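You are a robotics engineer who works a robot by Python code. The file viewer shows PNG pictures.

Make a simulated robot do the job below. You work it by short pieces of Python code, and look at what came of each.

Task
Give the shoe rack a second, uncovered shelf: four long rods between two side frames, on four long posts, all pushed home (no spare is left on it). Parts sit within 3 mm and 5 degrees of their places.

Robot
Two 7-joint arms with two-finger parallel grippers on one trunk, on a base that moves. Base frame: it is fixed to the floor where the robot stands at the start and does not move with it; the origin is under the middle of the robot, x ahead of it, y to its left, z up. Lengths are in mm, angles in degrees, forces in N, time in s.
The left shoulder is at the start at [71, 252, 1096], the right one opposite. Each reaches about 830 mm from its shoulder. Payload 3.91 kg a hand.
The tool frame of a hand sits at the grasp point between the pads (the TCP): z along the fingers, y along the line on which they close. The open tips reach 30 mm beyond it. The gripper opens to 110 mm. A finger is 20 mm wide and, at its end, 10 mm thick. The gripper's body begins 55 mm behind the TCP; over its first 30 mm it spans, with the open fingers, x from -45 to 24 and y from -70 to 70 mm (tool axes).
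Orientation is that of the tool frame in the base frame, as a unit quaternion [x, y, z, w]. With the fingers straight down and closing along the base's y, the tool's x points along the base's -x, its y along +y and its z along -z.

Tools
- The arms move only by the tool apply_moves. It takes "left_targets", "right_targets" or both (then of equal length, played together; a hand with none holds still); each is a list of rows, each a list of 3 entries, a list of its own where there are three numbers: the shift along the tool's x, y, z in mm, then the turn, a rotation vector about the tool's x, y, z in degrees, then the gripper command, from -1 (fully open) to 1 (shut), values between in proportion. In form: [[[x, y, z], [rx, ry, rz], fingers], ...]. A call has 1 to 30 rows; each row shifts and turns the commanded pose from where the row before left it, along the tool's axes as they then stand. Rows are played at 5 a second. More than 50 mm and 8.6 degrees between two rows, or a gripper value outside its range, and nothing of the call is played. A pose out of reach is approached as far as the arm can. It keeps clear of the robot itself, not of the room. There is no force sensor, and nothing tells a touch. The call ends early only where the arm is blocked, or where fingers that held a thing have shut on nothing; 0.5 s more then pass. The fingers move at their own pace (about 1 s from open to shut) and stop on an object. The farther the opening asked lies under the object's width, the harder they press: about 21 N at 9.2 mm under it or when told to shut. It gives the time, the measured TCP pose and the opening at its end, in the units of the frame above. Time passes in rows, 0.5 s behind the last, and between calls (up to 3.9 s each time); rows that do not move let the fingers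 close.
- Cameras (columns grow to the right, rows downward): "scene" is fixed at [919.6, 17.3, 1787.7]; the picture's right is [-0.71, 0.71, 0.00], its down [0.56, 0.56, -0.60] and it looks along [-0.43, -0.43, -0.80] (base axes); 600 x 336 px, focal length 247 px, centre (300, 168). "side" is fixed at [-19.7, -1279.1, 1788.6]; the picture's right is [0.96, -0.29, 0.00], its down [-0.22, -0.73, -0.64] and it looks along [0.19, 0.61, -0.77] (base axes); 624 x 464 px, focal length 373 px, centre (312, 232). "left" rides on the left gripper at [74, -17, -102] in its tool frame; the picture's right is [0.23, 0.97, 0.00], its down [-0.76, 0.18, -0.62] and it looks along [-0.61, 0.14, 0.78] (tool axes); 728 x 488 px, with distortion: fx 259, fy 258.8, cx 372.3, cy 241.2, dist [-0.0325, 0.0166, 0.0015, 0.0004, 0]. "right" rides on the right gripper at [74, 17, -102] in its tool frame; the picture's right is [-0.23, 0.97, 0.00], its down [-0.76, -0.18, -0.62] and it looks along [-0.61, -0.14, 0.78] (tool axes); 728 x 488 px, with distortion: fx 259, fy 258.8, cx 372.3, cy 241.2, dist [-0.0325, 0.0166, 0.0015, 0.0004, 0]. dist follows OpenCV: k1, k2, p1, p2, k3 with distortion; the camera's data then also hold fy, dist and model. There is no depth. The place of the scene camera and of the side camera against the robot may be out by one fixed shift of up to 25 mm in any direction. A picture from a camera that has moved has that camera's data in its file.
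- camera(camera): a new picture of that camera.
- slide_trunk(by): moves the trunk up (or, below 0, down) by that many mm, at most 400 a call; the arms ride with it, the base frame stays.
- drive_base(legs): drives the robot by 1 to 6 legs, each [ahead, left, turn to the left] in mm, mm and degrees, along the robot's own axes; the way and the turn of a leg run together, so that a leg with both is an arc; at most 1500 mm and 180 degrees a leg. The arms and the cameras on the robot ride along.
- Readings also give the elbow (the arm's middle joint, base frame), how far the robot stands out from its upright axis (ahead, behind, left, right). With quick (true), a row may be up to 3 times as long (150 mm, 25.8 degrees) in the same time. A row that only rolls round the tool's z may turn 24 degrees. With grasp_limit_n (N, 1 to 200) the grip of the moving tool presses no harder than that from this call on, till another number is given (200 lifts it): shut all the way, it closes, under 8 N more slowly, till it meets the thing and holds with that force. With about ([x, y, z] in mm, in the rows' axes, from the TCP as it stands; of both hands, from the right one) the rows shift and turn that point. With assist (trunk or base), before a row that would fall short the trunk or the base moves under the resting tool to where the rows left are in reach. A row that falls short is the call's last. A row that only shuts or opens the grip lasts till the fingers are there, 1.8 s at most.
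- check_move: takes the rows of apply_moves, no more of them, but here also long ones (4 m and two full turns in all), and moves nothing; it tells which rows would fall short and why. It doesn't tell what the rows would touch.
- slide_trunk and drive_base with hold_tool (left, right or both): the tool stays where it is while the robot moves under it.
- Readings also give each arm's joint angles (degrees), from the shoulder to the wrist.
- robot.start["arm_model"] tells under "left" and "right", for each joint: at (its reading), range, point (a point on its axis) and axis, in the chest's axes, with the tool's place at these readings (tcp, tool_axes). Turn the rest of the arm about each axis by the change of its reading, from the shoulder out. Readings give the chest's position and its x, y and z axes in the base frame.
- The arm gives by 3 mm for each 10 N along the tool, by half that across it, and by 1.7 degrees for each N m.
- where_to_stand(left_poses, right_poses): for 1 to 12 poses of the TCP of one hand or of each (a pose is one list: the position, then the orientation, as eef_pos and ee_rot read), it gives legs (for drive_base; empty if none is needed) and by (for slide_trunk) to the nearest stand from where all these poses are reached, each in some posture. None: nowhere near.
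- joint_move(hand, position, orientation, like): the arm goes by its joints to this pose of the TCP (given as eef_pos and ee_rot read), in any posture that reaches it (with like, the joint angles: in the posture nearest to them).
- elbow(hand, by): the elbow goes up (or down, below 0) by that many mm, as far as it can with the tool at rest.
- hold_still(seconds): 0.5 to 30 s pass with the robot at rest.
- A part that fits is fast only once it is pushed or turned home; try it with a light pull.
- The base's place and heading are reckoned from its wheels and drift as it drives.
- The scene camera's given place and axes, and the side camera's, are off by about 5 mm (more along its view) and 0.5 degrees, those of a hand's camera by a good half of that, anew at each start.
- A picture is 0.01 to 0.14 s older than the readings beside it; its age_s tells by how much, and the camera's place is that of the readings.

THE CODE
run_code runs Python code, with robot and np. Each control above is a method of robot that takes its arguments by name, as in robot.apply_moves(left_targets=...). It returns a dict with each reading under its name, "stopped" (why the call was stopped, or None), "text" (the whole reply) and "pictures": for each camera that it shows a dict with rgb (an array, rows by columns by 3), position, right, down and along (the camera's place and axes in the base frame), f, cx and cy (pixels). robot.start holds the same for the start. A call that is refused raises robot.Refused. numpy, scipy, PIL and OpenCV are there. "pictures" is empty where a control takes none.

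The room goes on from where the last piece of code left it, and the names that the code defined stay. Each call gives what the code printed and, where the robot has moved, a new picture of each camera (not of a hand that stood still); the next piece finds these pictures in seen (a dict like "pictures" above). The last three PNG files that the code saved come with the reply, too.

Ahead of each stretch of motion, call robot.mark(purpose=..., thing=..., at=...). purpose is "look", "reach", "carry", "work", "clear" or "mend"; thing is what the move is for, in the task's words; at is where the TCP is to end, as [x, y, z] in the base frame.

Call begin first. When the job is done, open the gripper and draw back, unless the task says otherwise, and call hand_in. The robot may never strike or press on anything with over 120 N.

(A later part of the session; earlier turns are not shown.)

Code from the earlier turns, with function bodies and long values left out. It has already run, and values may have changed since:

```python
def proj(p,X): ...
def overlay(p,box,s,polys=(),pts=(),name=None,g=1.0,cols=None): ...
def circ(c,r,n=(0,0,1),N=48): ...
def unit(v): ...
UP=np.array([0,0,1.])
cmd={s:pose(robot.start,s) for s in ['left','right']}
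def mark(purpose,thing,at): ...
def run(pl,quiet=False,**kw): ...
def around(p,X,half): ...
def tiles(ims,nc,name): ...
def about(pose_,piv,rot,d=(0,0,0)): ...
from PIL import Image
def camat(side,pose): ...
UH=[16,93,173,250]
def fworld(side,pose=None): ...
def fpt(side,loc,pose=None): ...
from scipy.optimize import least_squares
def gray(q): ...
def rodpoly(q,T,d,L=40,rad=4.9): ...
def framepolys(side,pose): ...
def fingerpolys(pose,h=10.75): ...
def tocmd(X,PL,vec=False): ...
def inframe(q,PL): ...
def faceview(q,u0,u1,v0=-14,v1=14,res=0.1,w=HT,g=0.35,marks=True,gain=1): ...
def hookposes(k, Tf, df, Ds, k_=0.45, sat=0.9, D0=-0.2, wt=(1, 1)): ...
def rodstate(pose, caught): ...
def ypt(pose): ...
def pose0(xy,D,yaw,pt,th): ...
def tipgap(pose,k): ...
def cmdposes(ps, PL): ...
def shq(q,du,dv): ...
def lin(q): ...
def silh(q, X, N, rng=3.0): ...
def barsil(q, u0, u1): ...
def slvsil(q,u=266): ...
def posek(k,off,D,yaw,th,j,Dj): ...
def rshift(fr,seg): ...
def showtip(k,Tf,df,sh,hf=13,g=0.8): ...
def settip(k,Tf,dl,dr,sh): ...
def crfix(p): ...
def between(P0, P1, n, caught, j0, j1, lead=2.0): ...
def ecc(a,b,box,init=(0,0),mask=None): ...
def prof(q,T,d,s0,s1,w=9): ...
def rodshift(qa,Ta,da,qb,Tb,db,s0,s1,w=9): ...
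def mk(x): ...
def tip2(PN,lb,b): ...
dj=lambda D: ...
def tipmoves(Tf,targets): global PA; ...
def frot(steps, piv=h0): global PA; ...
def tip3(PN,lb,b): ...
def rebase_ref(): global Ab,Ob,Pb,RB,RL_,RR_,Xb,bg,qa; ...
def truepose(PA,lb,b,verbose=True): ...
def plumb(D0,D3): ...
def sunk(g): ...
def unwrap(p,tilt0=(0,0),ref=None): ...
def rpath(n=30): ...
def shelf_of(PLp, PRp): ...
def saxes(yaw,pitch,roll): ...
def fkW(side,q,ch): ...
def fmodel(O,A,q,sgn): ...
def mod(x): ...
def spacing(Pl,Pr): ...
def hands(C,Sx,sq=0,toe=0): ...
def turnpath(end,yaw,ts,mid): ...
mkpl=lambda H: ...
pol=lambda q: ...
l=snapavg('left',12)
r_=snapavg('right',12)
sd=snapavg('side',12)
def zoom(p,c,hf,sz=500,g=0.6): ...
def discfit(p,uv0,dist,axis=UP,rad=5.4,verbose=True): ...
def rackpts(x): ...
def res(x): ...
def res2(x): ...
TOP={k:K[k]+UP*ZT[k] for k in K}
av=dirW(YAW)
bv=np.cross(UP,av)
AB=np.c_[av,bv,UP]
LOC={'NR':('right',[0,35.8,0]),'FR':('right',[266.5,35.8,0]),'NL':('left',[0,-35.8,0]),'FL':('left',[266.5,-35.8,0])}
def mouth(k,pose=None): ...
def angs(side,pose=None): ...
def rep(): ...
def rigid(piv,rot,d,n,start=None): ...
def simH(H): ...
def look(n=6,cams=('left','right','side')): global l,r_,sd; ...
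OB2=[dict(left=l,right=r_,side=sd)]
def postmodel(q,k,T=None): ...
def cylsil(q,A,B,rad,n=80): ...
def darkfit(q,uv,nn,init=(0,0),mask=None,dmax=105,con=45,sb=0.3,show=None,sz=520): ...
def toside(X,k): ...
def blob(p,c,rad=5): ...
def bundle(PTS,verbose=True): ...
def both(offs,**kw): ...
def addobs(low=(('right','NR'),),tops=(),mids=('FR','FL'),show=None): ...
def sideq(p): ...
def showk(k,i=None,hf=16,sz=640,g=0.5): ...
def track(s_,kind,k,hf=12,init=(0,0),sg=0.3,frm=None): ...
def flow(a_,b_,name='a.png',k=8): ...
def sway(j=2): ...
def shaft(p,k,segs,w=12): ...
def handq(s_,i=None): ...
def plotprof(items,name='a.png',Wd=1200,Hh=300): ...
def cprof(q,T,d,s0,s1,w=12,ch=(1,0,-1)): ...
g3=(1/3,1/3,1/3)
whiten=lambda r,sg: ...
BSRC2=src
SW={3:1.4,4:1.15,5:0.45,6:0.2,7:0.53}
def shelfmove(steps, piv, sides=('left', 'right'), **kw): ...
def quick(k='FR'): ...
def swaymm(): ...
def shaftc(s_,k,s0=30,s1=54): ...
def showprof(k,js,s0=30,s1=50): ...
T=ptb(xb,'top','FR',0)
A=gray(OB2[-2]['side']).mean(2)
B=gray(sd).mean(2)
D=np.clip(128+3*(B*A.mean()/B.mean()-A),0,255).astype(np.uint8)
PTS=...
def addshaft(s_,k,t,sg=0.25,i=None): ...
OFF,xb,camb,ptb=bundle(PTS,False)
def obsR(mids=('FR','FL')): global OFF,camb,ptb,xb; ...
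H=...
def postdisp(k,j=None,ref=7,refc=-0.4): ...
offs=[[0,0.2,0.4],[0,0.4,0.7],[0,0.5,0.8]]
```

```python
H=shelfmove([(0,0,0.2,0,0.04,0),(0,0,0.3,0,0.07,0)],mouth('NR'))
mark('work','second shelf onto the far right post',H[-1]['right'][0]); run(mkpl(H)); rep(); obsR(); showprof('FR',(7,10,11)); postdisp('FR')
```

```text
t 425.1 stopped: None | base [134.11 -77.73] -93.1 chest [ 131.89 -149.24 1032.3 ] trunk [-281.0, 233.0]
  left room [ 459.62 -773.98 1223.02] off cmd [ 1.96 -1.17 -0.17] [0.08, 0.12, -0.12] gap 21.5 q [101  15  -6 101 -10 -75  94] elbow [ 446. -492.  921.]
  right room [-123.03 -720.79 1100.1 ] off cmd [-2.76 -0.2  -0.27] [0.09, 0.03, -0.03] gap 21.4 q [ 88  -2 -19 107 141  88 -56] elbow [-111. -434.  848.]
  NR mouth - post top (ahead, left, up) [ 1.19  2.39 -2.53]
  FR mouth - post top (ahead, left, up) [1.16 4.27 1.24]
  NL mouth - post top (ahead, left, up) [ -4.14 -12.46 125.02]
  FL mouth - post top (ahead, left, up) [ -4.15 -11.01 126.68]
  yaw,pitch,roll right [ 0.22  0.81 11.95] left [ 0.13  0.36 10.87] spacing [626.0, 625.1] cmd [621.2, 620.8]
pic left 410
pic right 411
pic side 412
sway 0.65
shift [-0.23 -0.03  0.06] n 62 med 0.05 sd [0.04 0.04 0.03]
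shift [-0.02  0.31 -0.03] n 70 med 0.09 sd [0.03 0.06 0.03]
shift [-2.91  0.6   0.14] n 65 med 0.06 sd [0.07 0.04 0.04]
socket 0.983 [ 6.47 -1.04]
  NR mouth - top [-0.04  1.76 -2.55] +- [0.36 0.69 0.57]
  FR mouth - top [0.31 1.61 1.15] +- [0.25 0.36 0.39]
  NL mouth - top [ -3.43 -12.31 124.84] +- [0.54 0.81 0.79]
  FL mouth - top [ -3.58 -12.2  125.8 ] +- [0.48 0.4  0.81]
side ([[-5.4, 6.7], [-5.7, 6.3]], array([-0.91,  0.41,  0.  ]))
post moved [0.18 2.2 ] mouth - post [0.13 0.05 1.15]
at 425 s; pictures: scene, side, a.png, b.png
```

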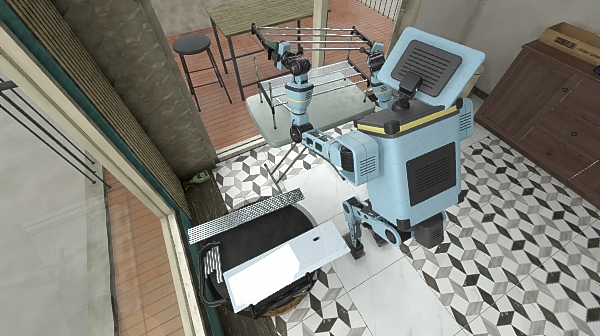

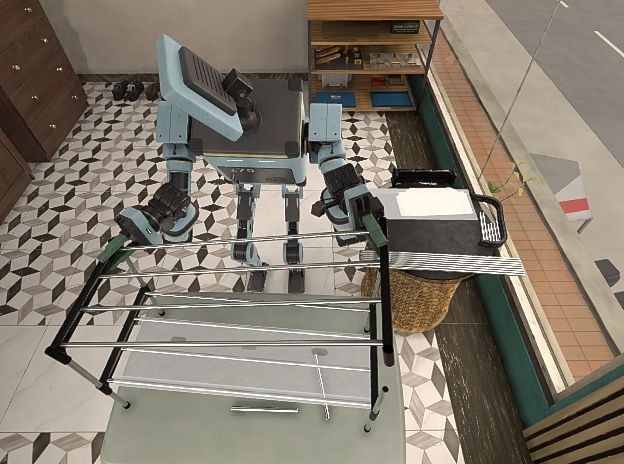

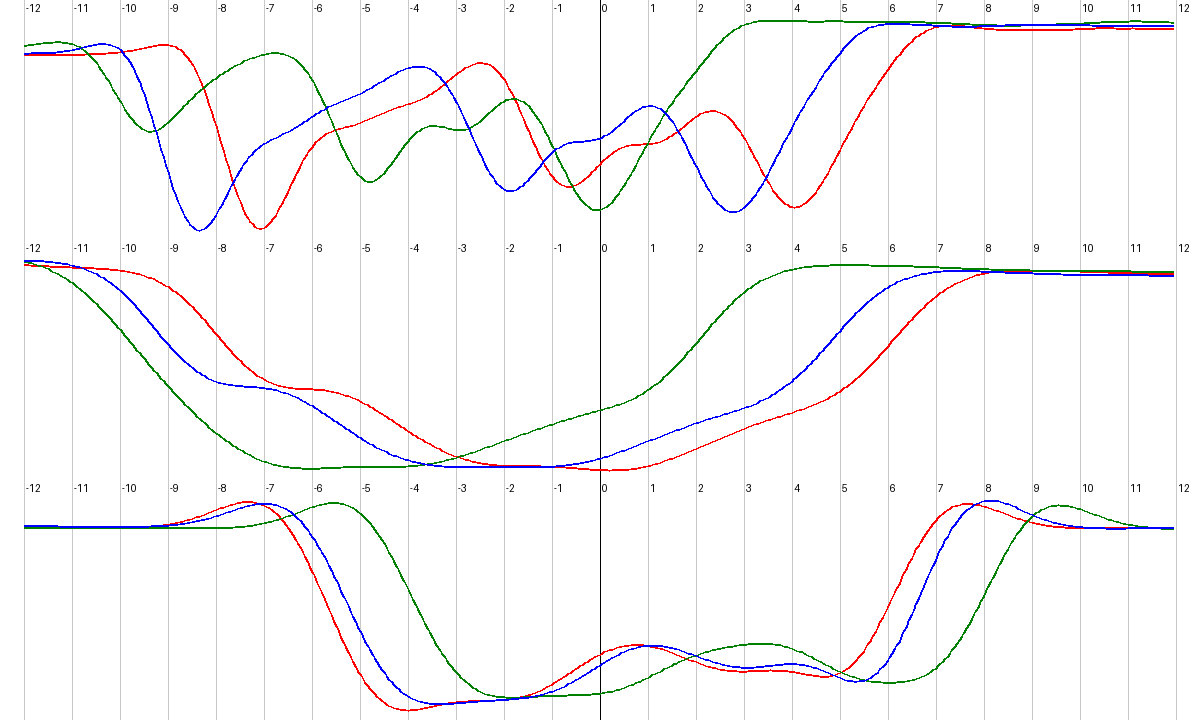

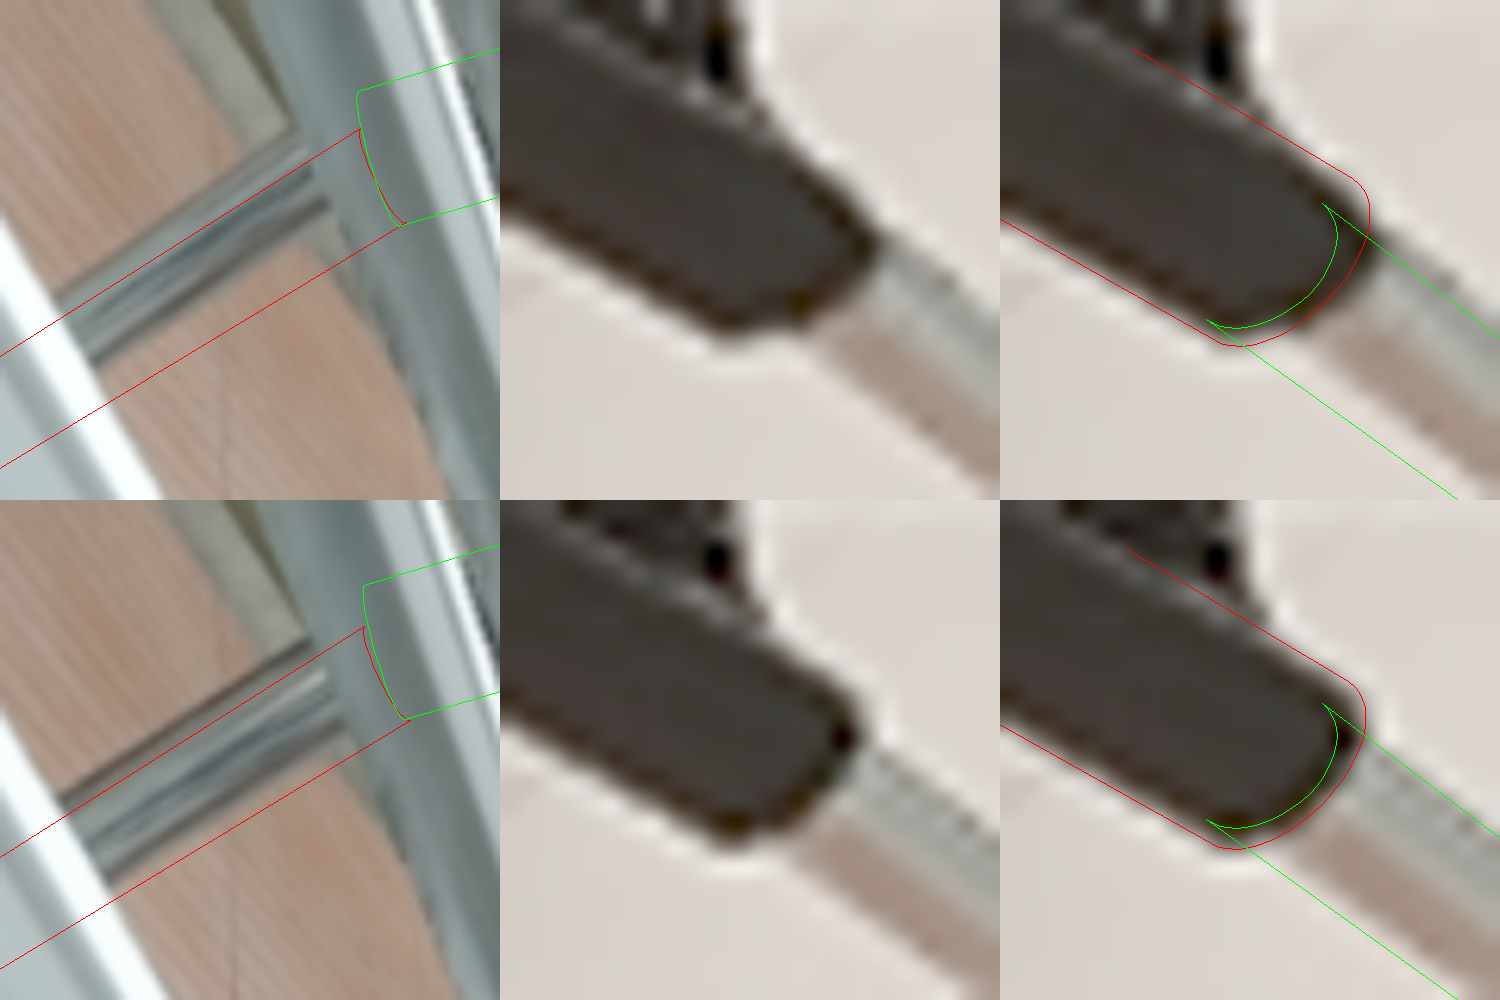

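```python
ss=lambda t:t*t*(3-2*t)
steps=[(0,0.2,-0.4,0,-0.08,0),(0,0.3,-0.7,0,-0.25,0),(0,0.2,-0.8,0,-0.5,0),(0,0,-0.9,0,-0.75,0),(0,-0.3,-1.0,0,-0.9,-0.1)]
steps+=[(0,-0.3-1.7*ss(t),-1.0-2.0*ss(t),0,-0.9,-0.1-4.9*ss(t)) for t in np.arange(1,9)/8]
H=shelfmove(steps,mouth('NR'))
mark('work','second shelf onto the right posts',H[-1]['right'][0]); run(mkpl(H)); rep()
o=look(10); i=len(OB2)-1; SW[i]=swaymm(); print('sway',SW[i]); ims=[]; addobs(show=ims,tops=(('left','NL'),)); tiles(ims,3,'c.png'); OFF,xb,camb,ptb=bundle(PTS,False); showprof('FR',(7,11,12)); postdisp('FR')
```

```text
t 428.2 stopped: None | base [134.11 -77.73] -93.1 chest [ 132.35 -149.84 1031.5 ] trunk [-281.0, 233.0]
  left room [ 470.23 -776.54 1165.95] off cmd [ 2.94 -1.11 -1.73] [0.03, -0.08, 0.13] gap 21.5 q [ 93  14  -4 105 -11 -74  98] elbow [ 447. -477.  876.]
  right room [-121.03 -721.63 1095.77] off cmd [-2.03 -0.32 -0.11] [-0.04, -0.04, -0.06] gap 21.4 q [ 88  -1 -20 107 141  87 -58] elbow [-116. -435.  846.]
  NR mouth - post top (ahead, left, up) [ 1.33  1.2  -5.69]
  FR mouth - post top (ahead, left, up) [ 1.33  3.3  -5.63]
  NL mouth - post top (ahead, left, up) [-3.16 -4.63 66.97]
  FL mouth - post top (ahead, left, up) [-3.18 -1.86 64.47]
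  yaw,pitch,roll right [0.27 0.01 7.03] left [ 0.41 -0.54  6.08] spacing [625.9, 626.3] cmd [621.2, 620.8]
pic left 413
pic right 414
pic side 415
sway 0.56
shift [0.33 0.2  0.  ] n 63 med 0.06 sd [0.04 0.04 0.03]
shift [-0.   -0.69  0.07] n 68 med 0.08 sd [0.03 0.06 0.03]
shift [ 0.16 -0.44  0.18] n 73 med 0.08 sd [0.07 0.04 0.04]
disc px [552.09 330.31] r 7.45 bias -3.35 rms 0.83
  NR mouth - top [ 0.43  0.91 -5.5 ] +- [0.36 0.71 0.63]
  FR mouth - top [ 0.8   0.83 -5.83] +- [0.25 0.42 0.47]
  NL mouth - top [-3.07 -4.41 67.21] +- [0.4  0.78 0.63]
  FL mouth - top [-3.25 -3.26 64.52] +- [0.35 0.35 0.65]
post moved [0.74 1.22] mouth - post [ 0.06  0.17 -5.83]
at 428 s; pictures: scene, right, left, side, c.png, a.png, b.png
```

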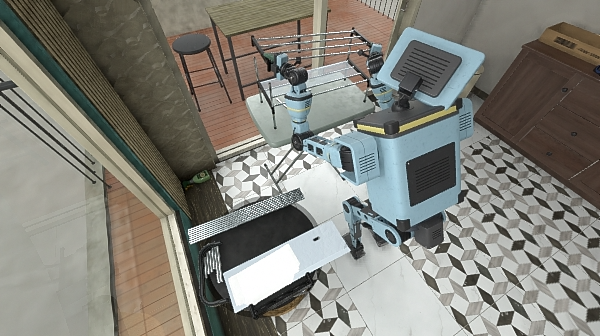

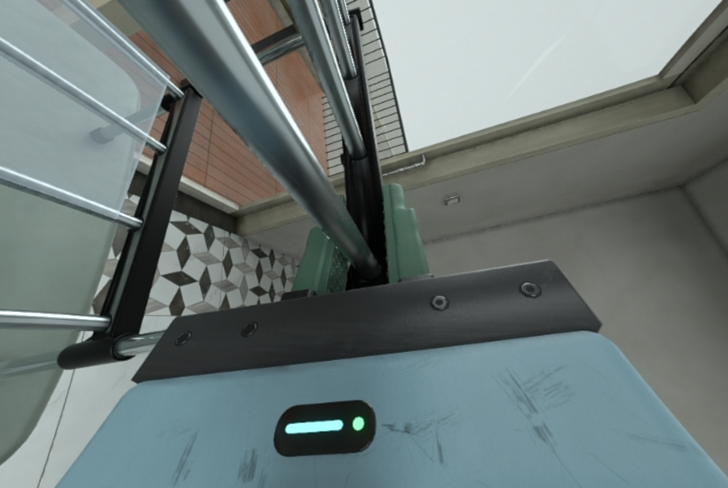

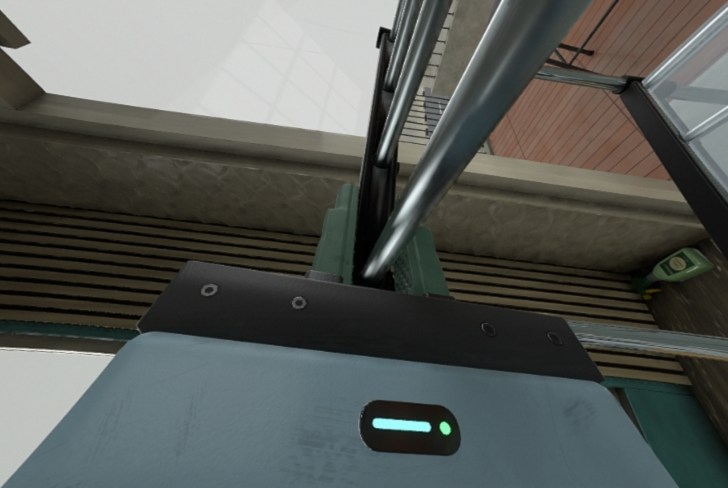

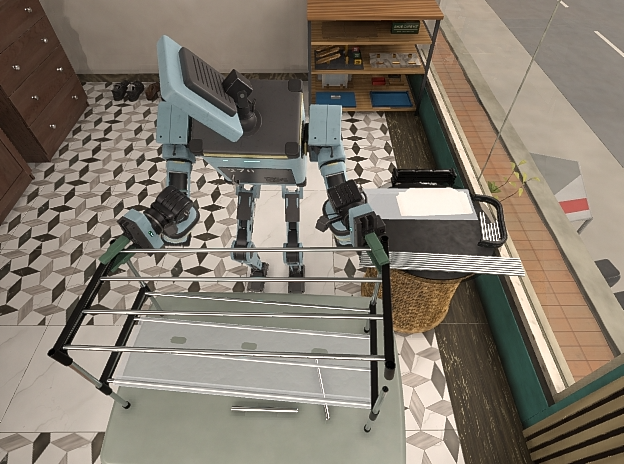

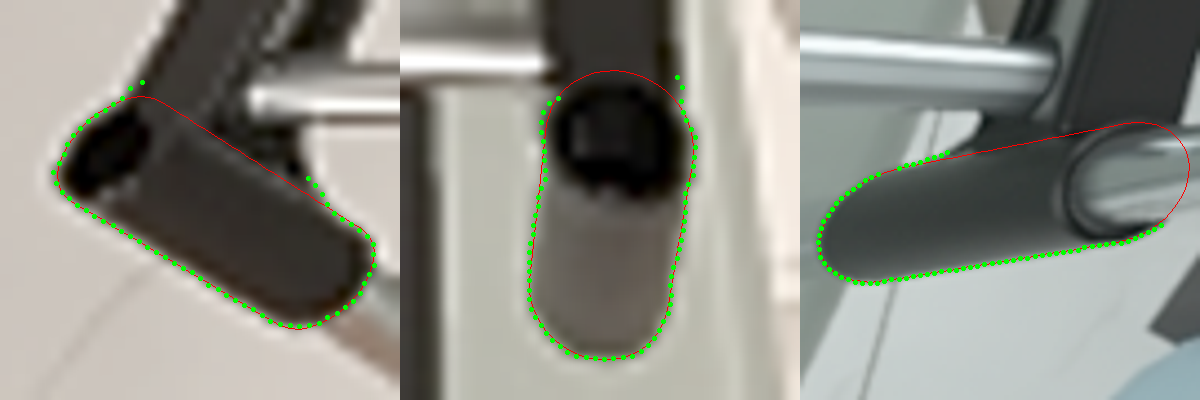

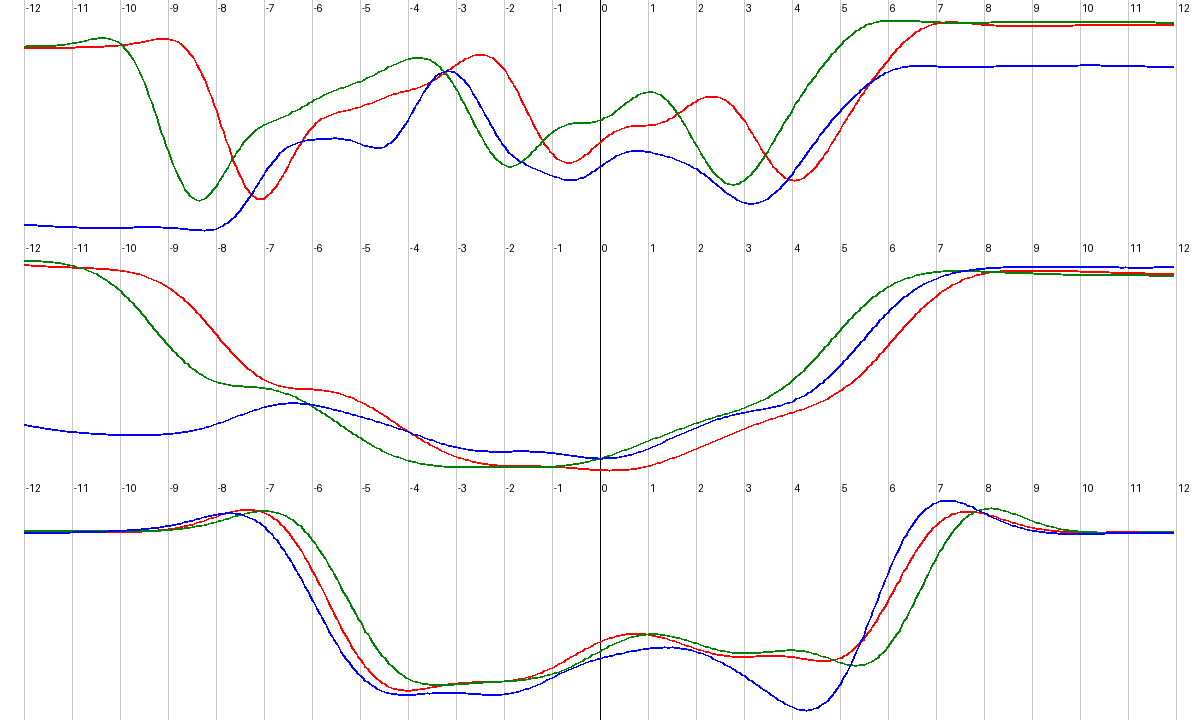

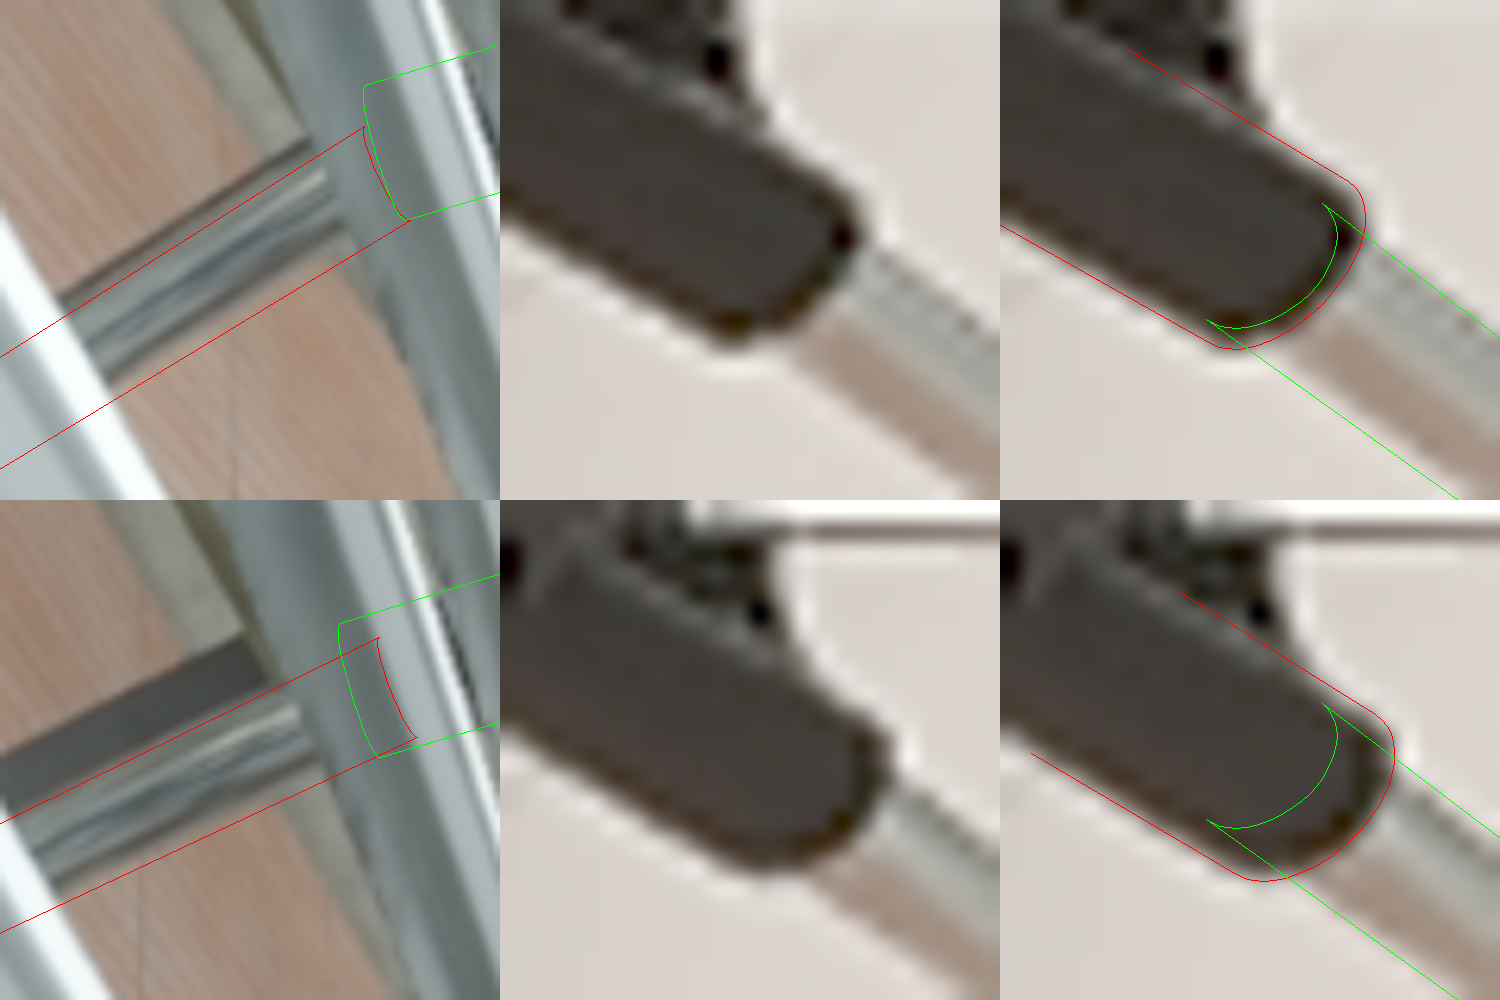

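```python
PTS=[p for p in PTS if not (p[0]==12 and p[1]=='left')]
c,d=ecc(OB2[0]['left'],l,(574,22,594,46),(48,52)); print(c,d)
OFF,xb,camb,ptb=bundle(PTS,False)
def hb(P_,s_): return fpt(s_,[[UH[0],0,-3.5],[UH[3],0,-3.5]],P_[s_])
def rodlen(P_): return np.linalg.norm(hb(P_,'left')-hb(P_,'right'),axis=1)
RL0=rodlen(cmd); print(RL0)
def twist(n,dl,rotl,dzr,rollr,dar=0,key='NL',prof_=ss,yawr=0):
    # left mouth `key` shifts by dl (ahead,left,up), left frame turns by rotl (pitch up, roll); right frame sinks and rolls; the rods keep their squeeze
    pl_,pr_=mouth(key),mouth('NR'); H=[]
    for i in range(1,n+1):
        t=prof_(i/n)
        def f(y): return {'left':about(about(about(cmd['left'],pl_,fworld('left')[1][:,0]*rotl[1]*t),pl_,-bv*rotl[0]*t),pl_,UP*y[0],AB@np.array(dl,float)*t),'right':about(about(cmd['right'],pr_,av*rollr*t),pr_,UP*yawr*t,AB@[dar*t,y[1],dzr*t])}
        y=least_squares(lambda y:rodlen(f(y))-RL0,[0,0]).x; H.append(f(y))
    print('left yaw, right shift',y); return H
def predict(P_):
    i=len(OB2)-1; out={}
    for k in LOC:
        s_=LOC[k][0]; c=OB2[i]['cmd'][s_]; out[k]=OFF[k]+AB.T@(mouth(k,P_[s_])-mouth(k,c))
    print({k:v.round(1).tolist() for k,v in out.items()},'angles',angs('right',P_['right']),angs('left',P_['left']))
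    D=hb(P_,'left')-hb(P_,'right'); D/=np.linalg.norm(D,axis=1)[:,None]; print('rod angles right',np.degrees(np.arccos(D@fworld('right',P_['right'])[1][:,2])),'left',np.degrees(np.arccos(-D@fworld('left',P_['left'])[1][:,2])))
ims=[]
for pit in (3,8):
    e_=unit([pit,6.7,0]); H=twist(10,-3*e_+[0,0,4]-OFF['NL'],(pit+0.5,0.5),-5,-2.7,-0.5,yawr=-0.1); predict(H[-1])
    q=camat('left',H[-1]['left']); ims.append(overlay(q,(300,0,728,488),1.6,[rodpoly(q,TOP[k],UP,146,6.4) for k in ('NL','FL')],g=0.6))
    qs=sideq(sd); O,A=fworld('left',H[-1]['left']); O=O+bv*2; ims.append(overlay(qs,(340,220,430,330),7,[rodpoly(qs,ptb(xb,'top','NL',0),UP,146,6.4)]+[rodpoly(qs,O,-A[:,0],266,10)]+[rodpoly(qs,O+A[:,0]*u,-A[:,2],100,5) for u in UH],g=0.6,cols=[(0,255,0)]+[(255,0,0)]*5))
tiles(ims,2,'a.png')
```

```text
0.905 [45.07 50.91]
  NR mouth - top [ 0.43  0.92 -5.49] +- [0.36 0.71 0.63]
  FR mouth - top [ 0.8   0.84 -5.83] +- [0.25 0.42 0.47]
  NL mouth - top [-3.28 -4.4  67.16] +- [0.48 0.81 0.78]
  FL mouth - top [-3.45 -3.19 64.2 ] +- [0.43 0.36 0.82]
[628.19 627.79]
left yaw, right shift [-0.28 -4.71]
{'NR': [-0.1, -3.8, -10.6], 'FR': [0.3, -4.3, -11.0], 'NL': [-1.3, -2.7, 3.9], 'FL': [-1.9, -2.8, 17.2]} angles [ 0.23 -0.04  4.29] [0.01 3.   6.48]
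rod angles right [2.61 1.49] left [4.79 3.66]
left yaw, right shift [-0.63 -3.87]
{'NR': [-0.1, -2.9, -10.6], 'FR': [0.3, -3.5, -11.0], 'NL': [-2.6, -1.9, 3.8], 'FL': [-5.3, -3.6, 40.3]} angles [ 0.23 -0.04  4.29] [-0.34  8.    6.46]
rod angles right [2.58 0.92] left [4.63 1.69]
at 428 s; pictures: a.png
```

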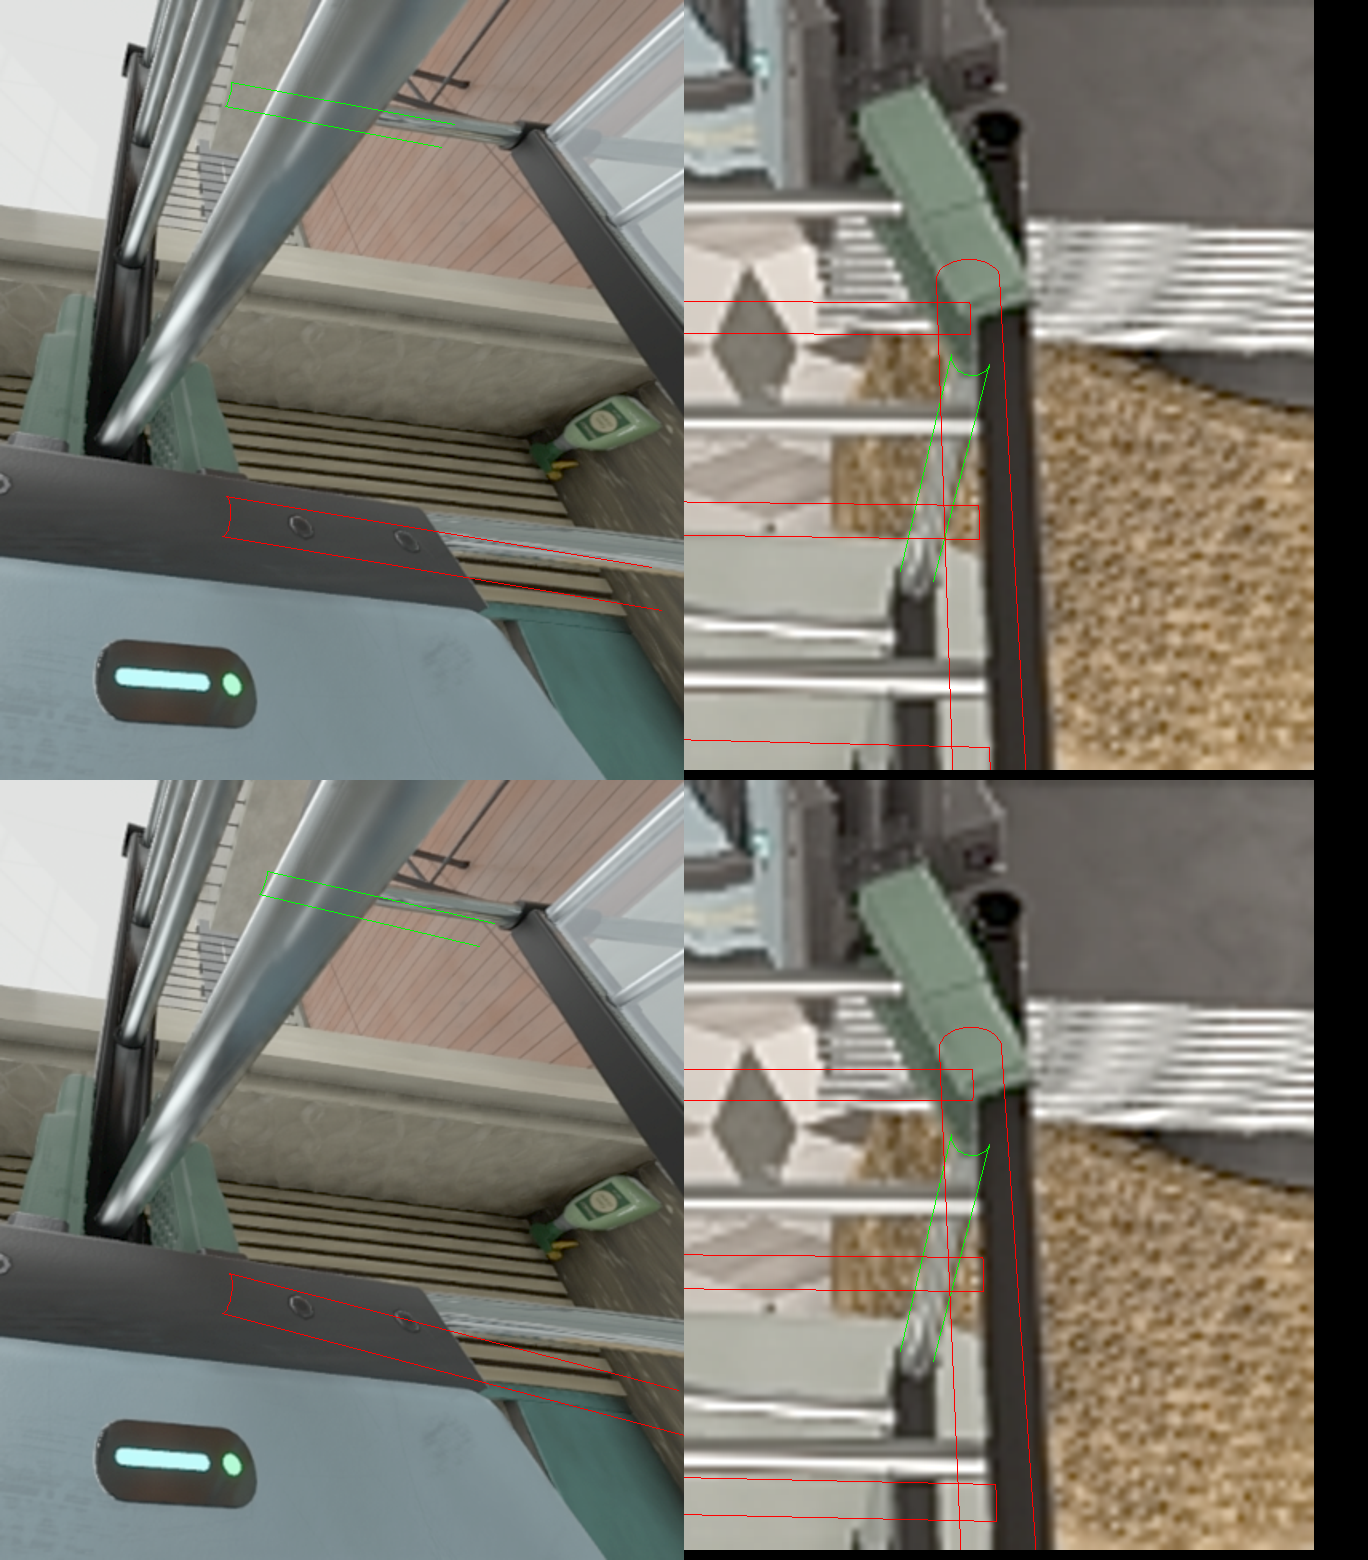

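```python
e_=unit([8,7,0]); H=twist(12,-3*e_+[0,0,4.0]-OFF['NL'],(8.5,1.0),-5,-2.7,-0.5,yawr=-0.1); predict(H[-1]); simH(H)
mark('work','second shelf onto the near left post',H[-1]['left'][0]); run(mkpl(H)); rep()
o=look(10); i=len(OB2)-1; SW[i]=swaymm(); print('sway',SW[i]); ims=[]; addobs(show=ims); OFF,xb,camb,ptb=bundle(PTS,False)
def showL(i=None,g=0.55):
    i=len(OB2)-1 if i is None else i; q=handq('left',i); ims=[]
    for kind,k,hf in (('sock','FL',14),('top','FL',14),('sock','NL',30)):
        X=ptb(xb,kind,k,i); print(kind,k,proj(q,X)); ims.append(overlay(q,around(q,X,hf),520/2/hf,[circ(X,6.4)]+([circ(X,8.4)] if kind=='sock' else []),g=g))
    T=ptb(xb,'top','NL',i); ims.append(overlay(q,around(q,T-UP*115,65),4,[rodpoly(q,T,UP,146,6.35)],g=g)); tiles(ims+showk('NL',i,26,520),3,'a.png')
showL()
```

```text
left yaw, right shift [-0.63 -4.25]
{'NR': [-0.1, -3.3, -10.6], 'FR': [0.3, -3.9, -11.0], 'NL': [-2.5, -2.0, 3.8], 'FL': [-5.3, -3.7, 40.3]} angles [ 0.23 -0.04  4.29] [-0.34  8.    6.96]
rod angles right [2.58 0.91] left [5.12 2.16]
   left [ 80.  14.  -2. 110. -16. -59. 104.] {'m': 34, 'e': np.float64(0.1), 'c': 999, 's6': 59, 'dq': 2} elbow [ 448. -434.  813.]
   right [ 86.  -0. -21. 108. 140.  86. -59.] {'m': 22, 'e': np.float64(0.0), 'c': 999, 's6': 86, 'dq': 0} elbow [-122. -431.  835.]
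t 430.9 stopped: None | base [134.11 -77.73] -93.1 chest [ 132.32 -149.75 1031.6 ] trunk [-281.0, 233.0]
  left room [ 471.3  -771.99 1106.94] off cmd [ 2.1  -1.19 -2.05] [-0.13, 0.02, -0.01] gap 21.5 q [ 80  13  -1 110 -16 -58 103] elbow [ 446. -432.  810.]
  right room [-123.46 -719.19 1089.77] off cmd [-1.96  1.4  -0.49] [-0.13, 0.03, 0.03] gap 21.4 q [ 86   0 -21 108 140  86 -59] elbow [-127. -430.  837.]
  NR mouth - post top (ahead, left, up) [ -0.81  -3.22 -11.2 ]
  FR mouth - post top (ahead, left, up) [ -0.81  -1.18 -10.76]
  NL mouth - post top (ahead, left, up) [-2.1  -3.02  3.17]
  FL mouth - post top (ahead, left, up) [-4.79 -3.77 40.88]
  yaw,pitch,roll right [0.26 0.09 4.27] left [-0.35  8.13  6.95] spacing [625.5, 624.8] cmd [621.3, 620.8]
pic left 416
pic right 417
pic side 418
sway 0.06
shift [-0.41  0.01 -0.02] n 63 med 0.06 sd [0.05 0.04 0.03]
shift [ 0.44  0.5  -0.05] n 70 med 0.06 sd [0.03 0.06 0.03]
shift [-1.91  0.23  0.19] n 75 med 0.07 sd [0.08 0.05 0.04]
  NR mouth - top [ -1.39  -3.38 -11.03] +- [0.36 0.71 0.62]
  FR mouth - top [ -1.02  -3.44 -10.74] +- [0.25 0.42 0.47]
  NL mouth - top [-1.42 -1.56  2.94] +- [0.51 0.8  0.79]
  FL mouth - top [-4.17 -3.34 39.93] +- [0.41 0.34 0.84]
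sock FL [[607.19  93.13]]
top FL [[463.58  61.17]]
sock NL [[737.72 398.87]]
at 431 s; pictures: scene, right, left, side, a.png
```

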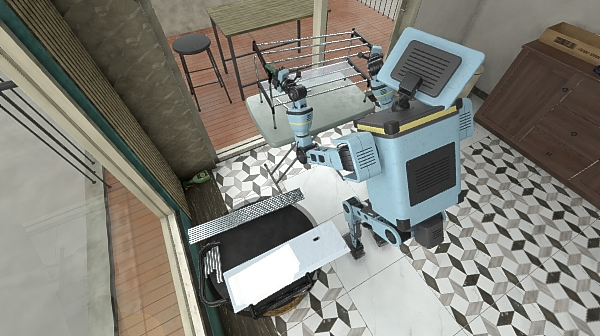

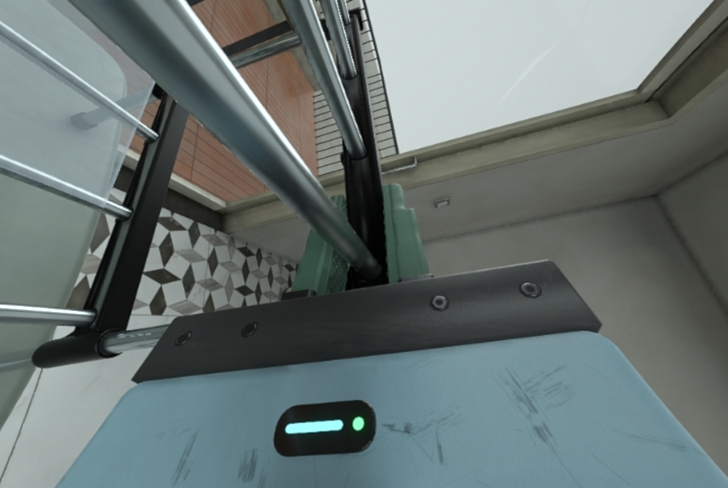

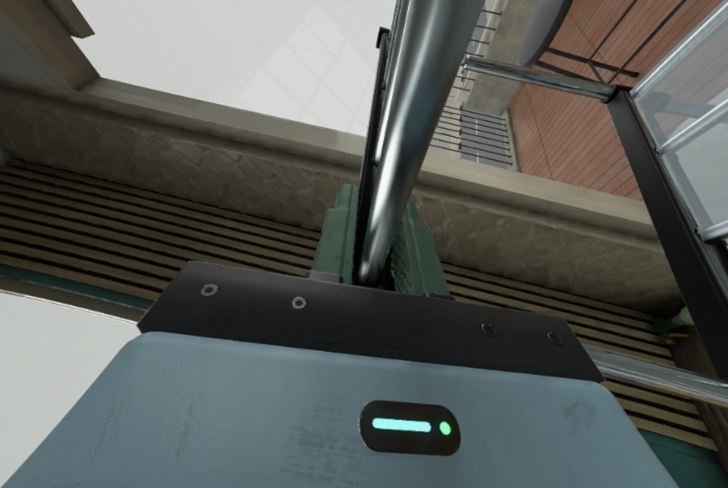

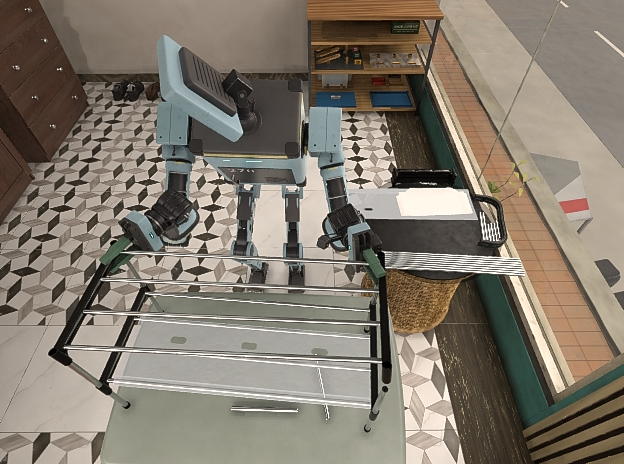

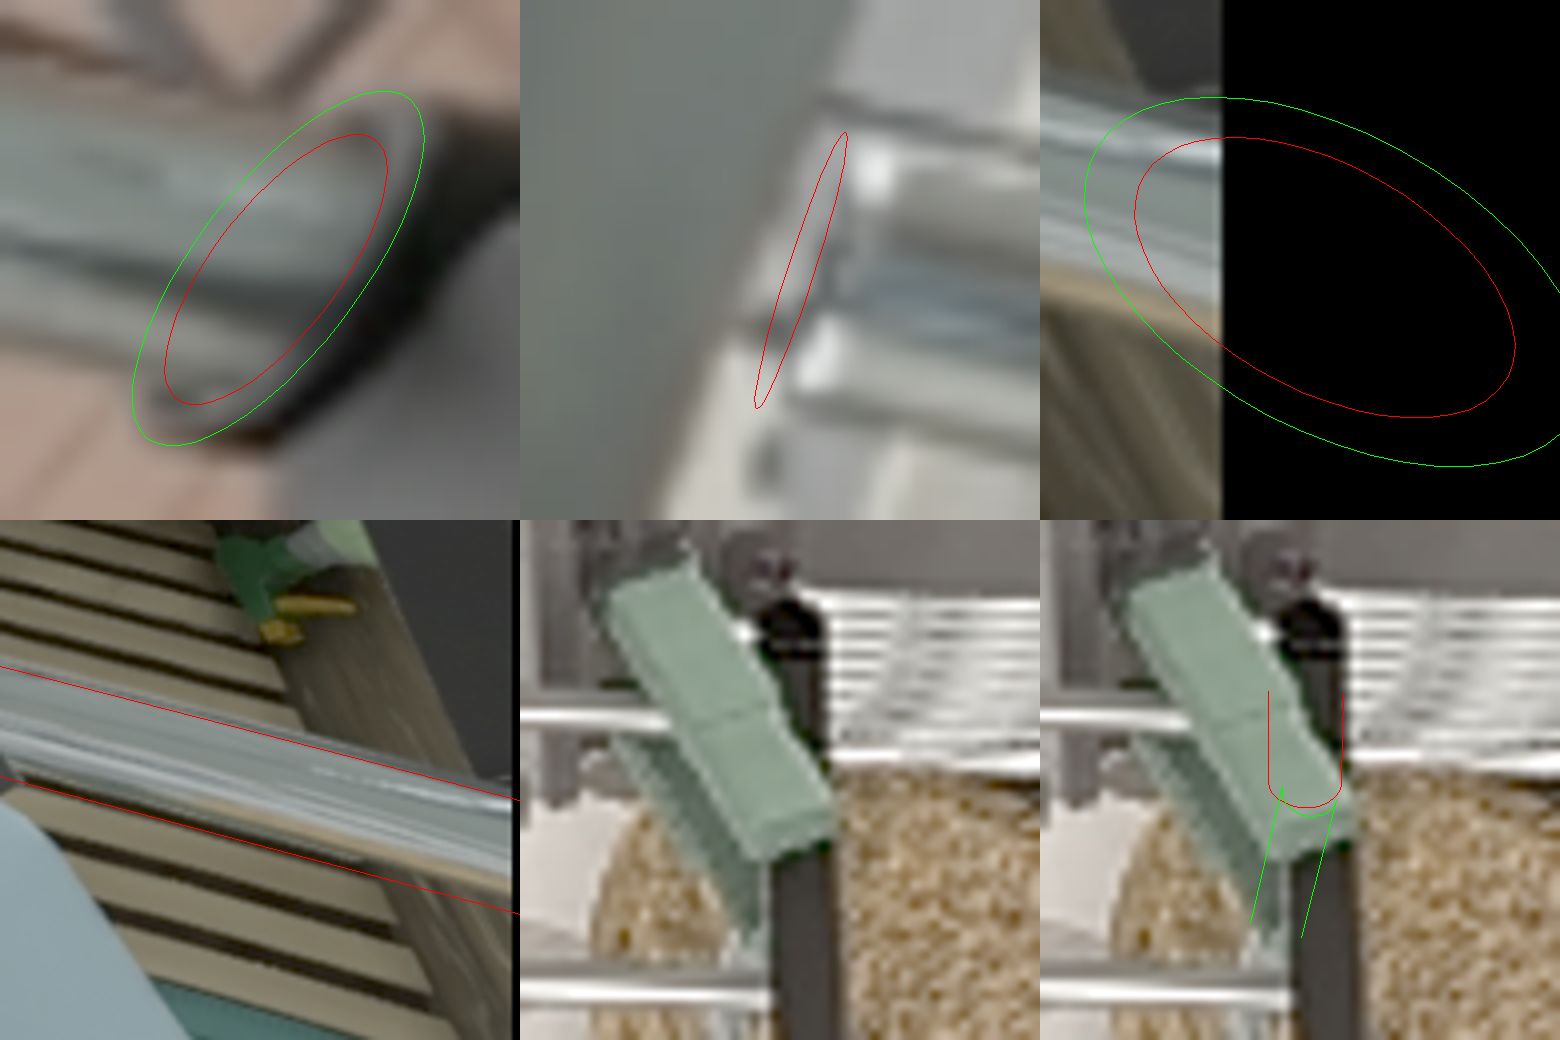

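```python
src=BSRC2.replace("if kind in('top','sock','bot'):","if kind in('top','sock','bot') or not isinstance(kind,str):").replace("dz={'top':0,'sock':-y[5],'bot':-y[5]-50}[kind]","dz={'top':0,'sock':-y[5],'bot':-y[5]-50}[kind] if isinstance(kind,str) else -kind").replace("if kind=='top' else 0","if kind not in('sock','bot') else 0")
BSRC3=src; exec(src)
T=ptb(xb,'top','NL',0)
plotprof([[cprof(handq('left',13),T,UP,a,b,ch=(-1,0,1)) for a,b in ((100,110),(112,122),(124,134))],[cprof(handq('left',13),T,UP,a,b,ch=g3) for a,b in ((100,110),(112,122),(124,134))],[cprof(handq('left',12),T,UP,a,b,ch=(-1,0,1)) for a,b in ((30,45),(60,75),(90,105))],[cprof(handq('left',0),T,UP,a,b,ch=(-1,0,1)) for a,b in ((15,30),(60,75),(100,115))]],name='b.png',Hh=220)
ims=[]; q=sideq(sd); A_,C_=ptb(xb,'mouth','NL',13),ptb(xb,'cap','NL',13); print(proj(q,C_)); ims.append(overlay(q,around(q,C_,8),35,[circ(C_,8.4,C_-A_),circ(C_,6.9,C_-A_)],g=0.5))
q=sideq(OB2[12]['side']); A_,C_=ptb(xb,'mouth','NL',12),ptb(xb,'cap','NL',12); print(proj(q,C_)); ims.append(overlay(q,around(q,C_,8),35,[circ(C_,8.4,C_-A_),circ(C_,6.9,C_-A_)],g=0.5))
for j in (7,):
    q=sideq(OB2[j]['side']); X=ptb(xb,'top','NL',j); print(proj(q,X)); ims.append(overlay(q,around(q,X,8),35,[circ(X,6.4),rodpoly(q,X,UP,40,6.4)],g=0.7))
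for j in (2,7,11):
    q=handq('left',j); X=ptb(xb,'top','NL',j); print(j,proj(q,X)); ims.append(overlay(q,around(q,X,20),14,[circ(X,6.35),circ(X,5.6)],g=0.6))
tiles(ims,3,'a.png')
```

```text
[[380.19 254.49]]
[[383.76 238.3 ]]
[[380.69 270.86]]
2 [[660.15 344.02]]
7 [[660.99 362.51]]
11 [[659.35 342.69]]
at 431 s; pictures: b.png, a.png
```

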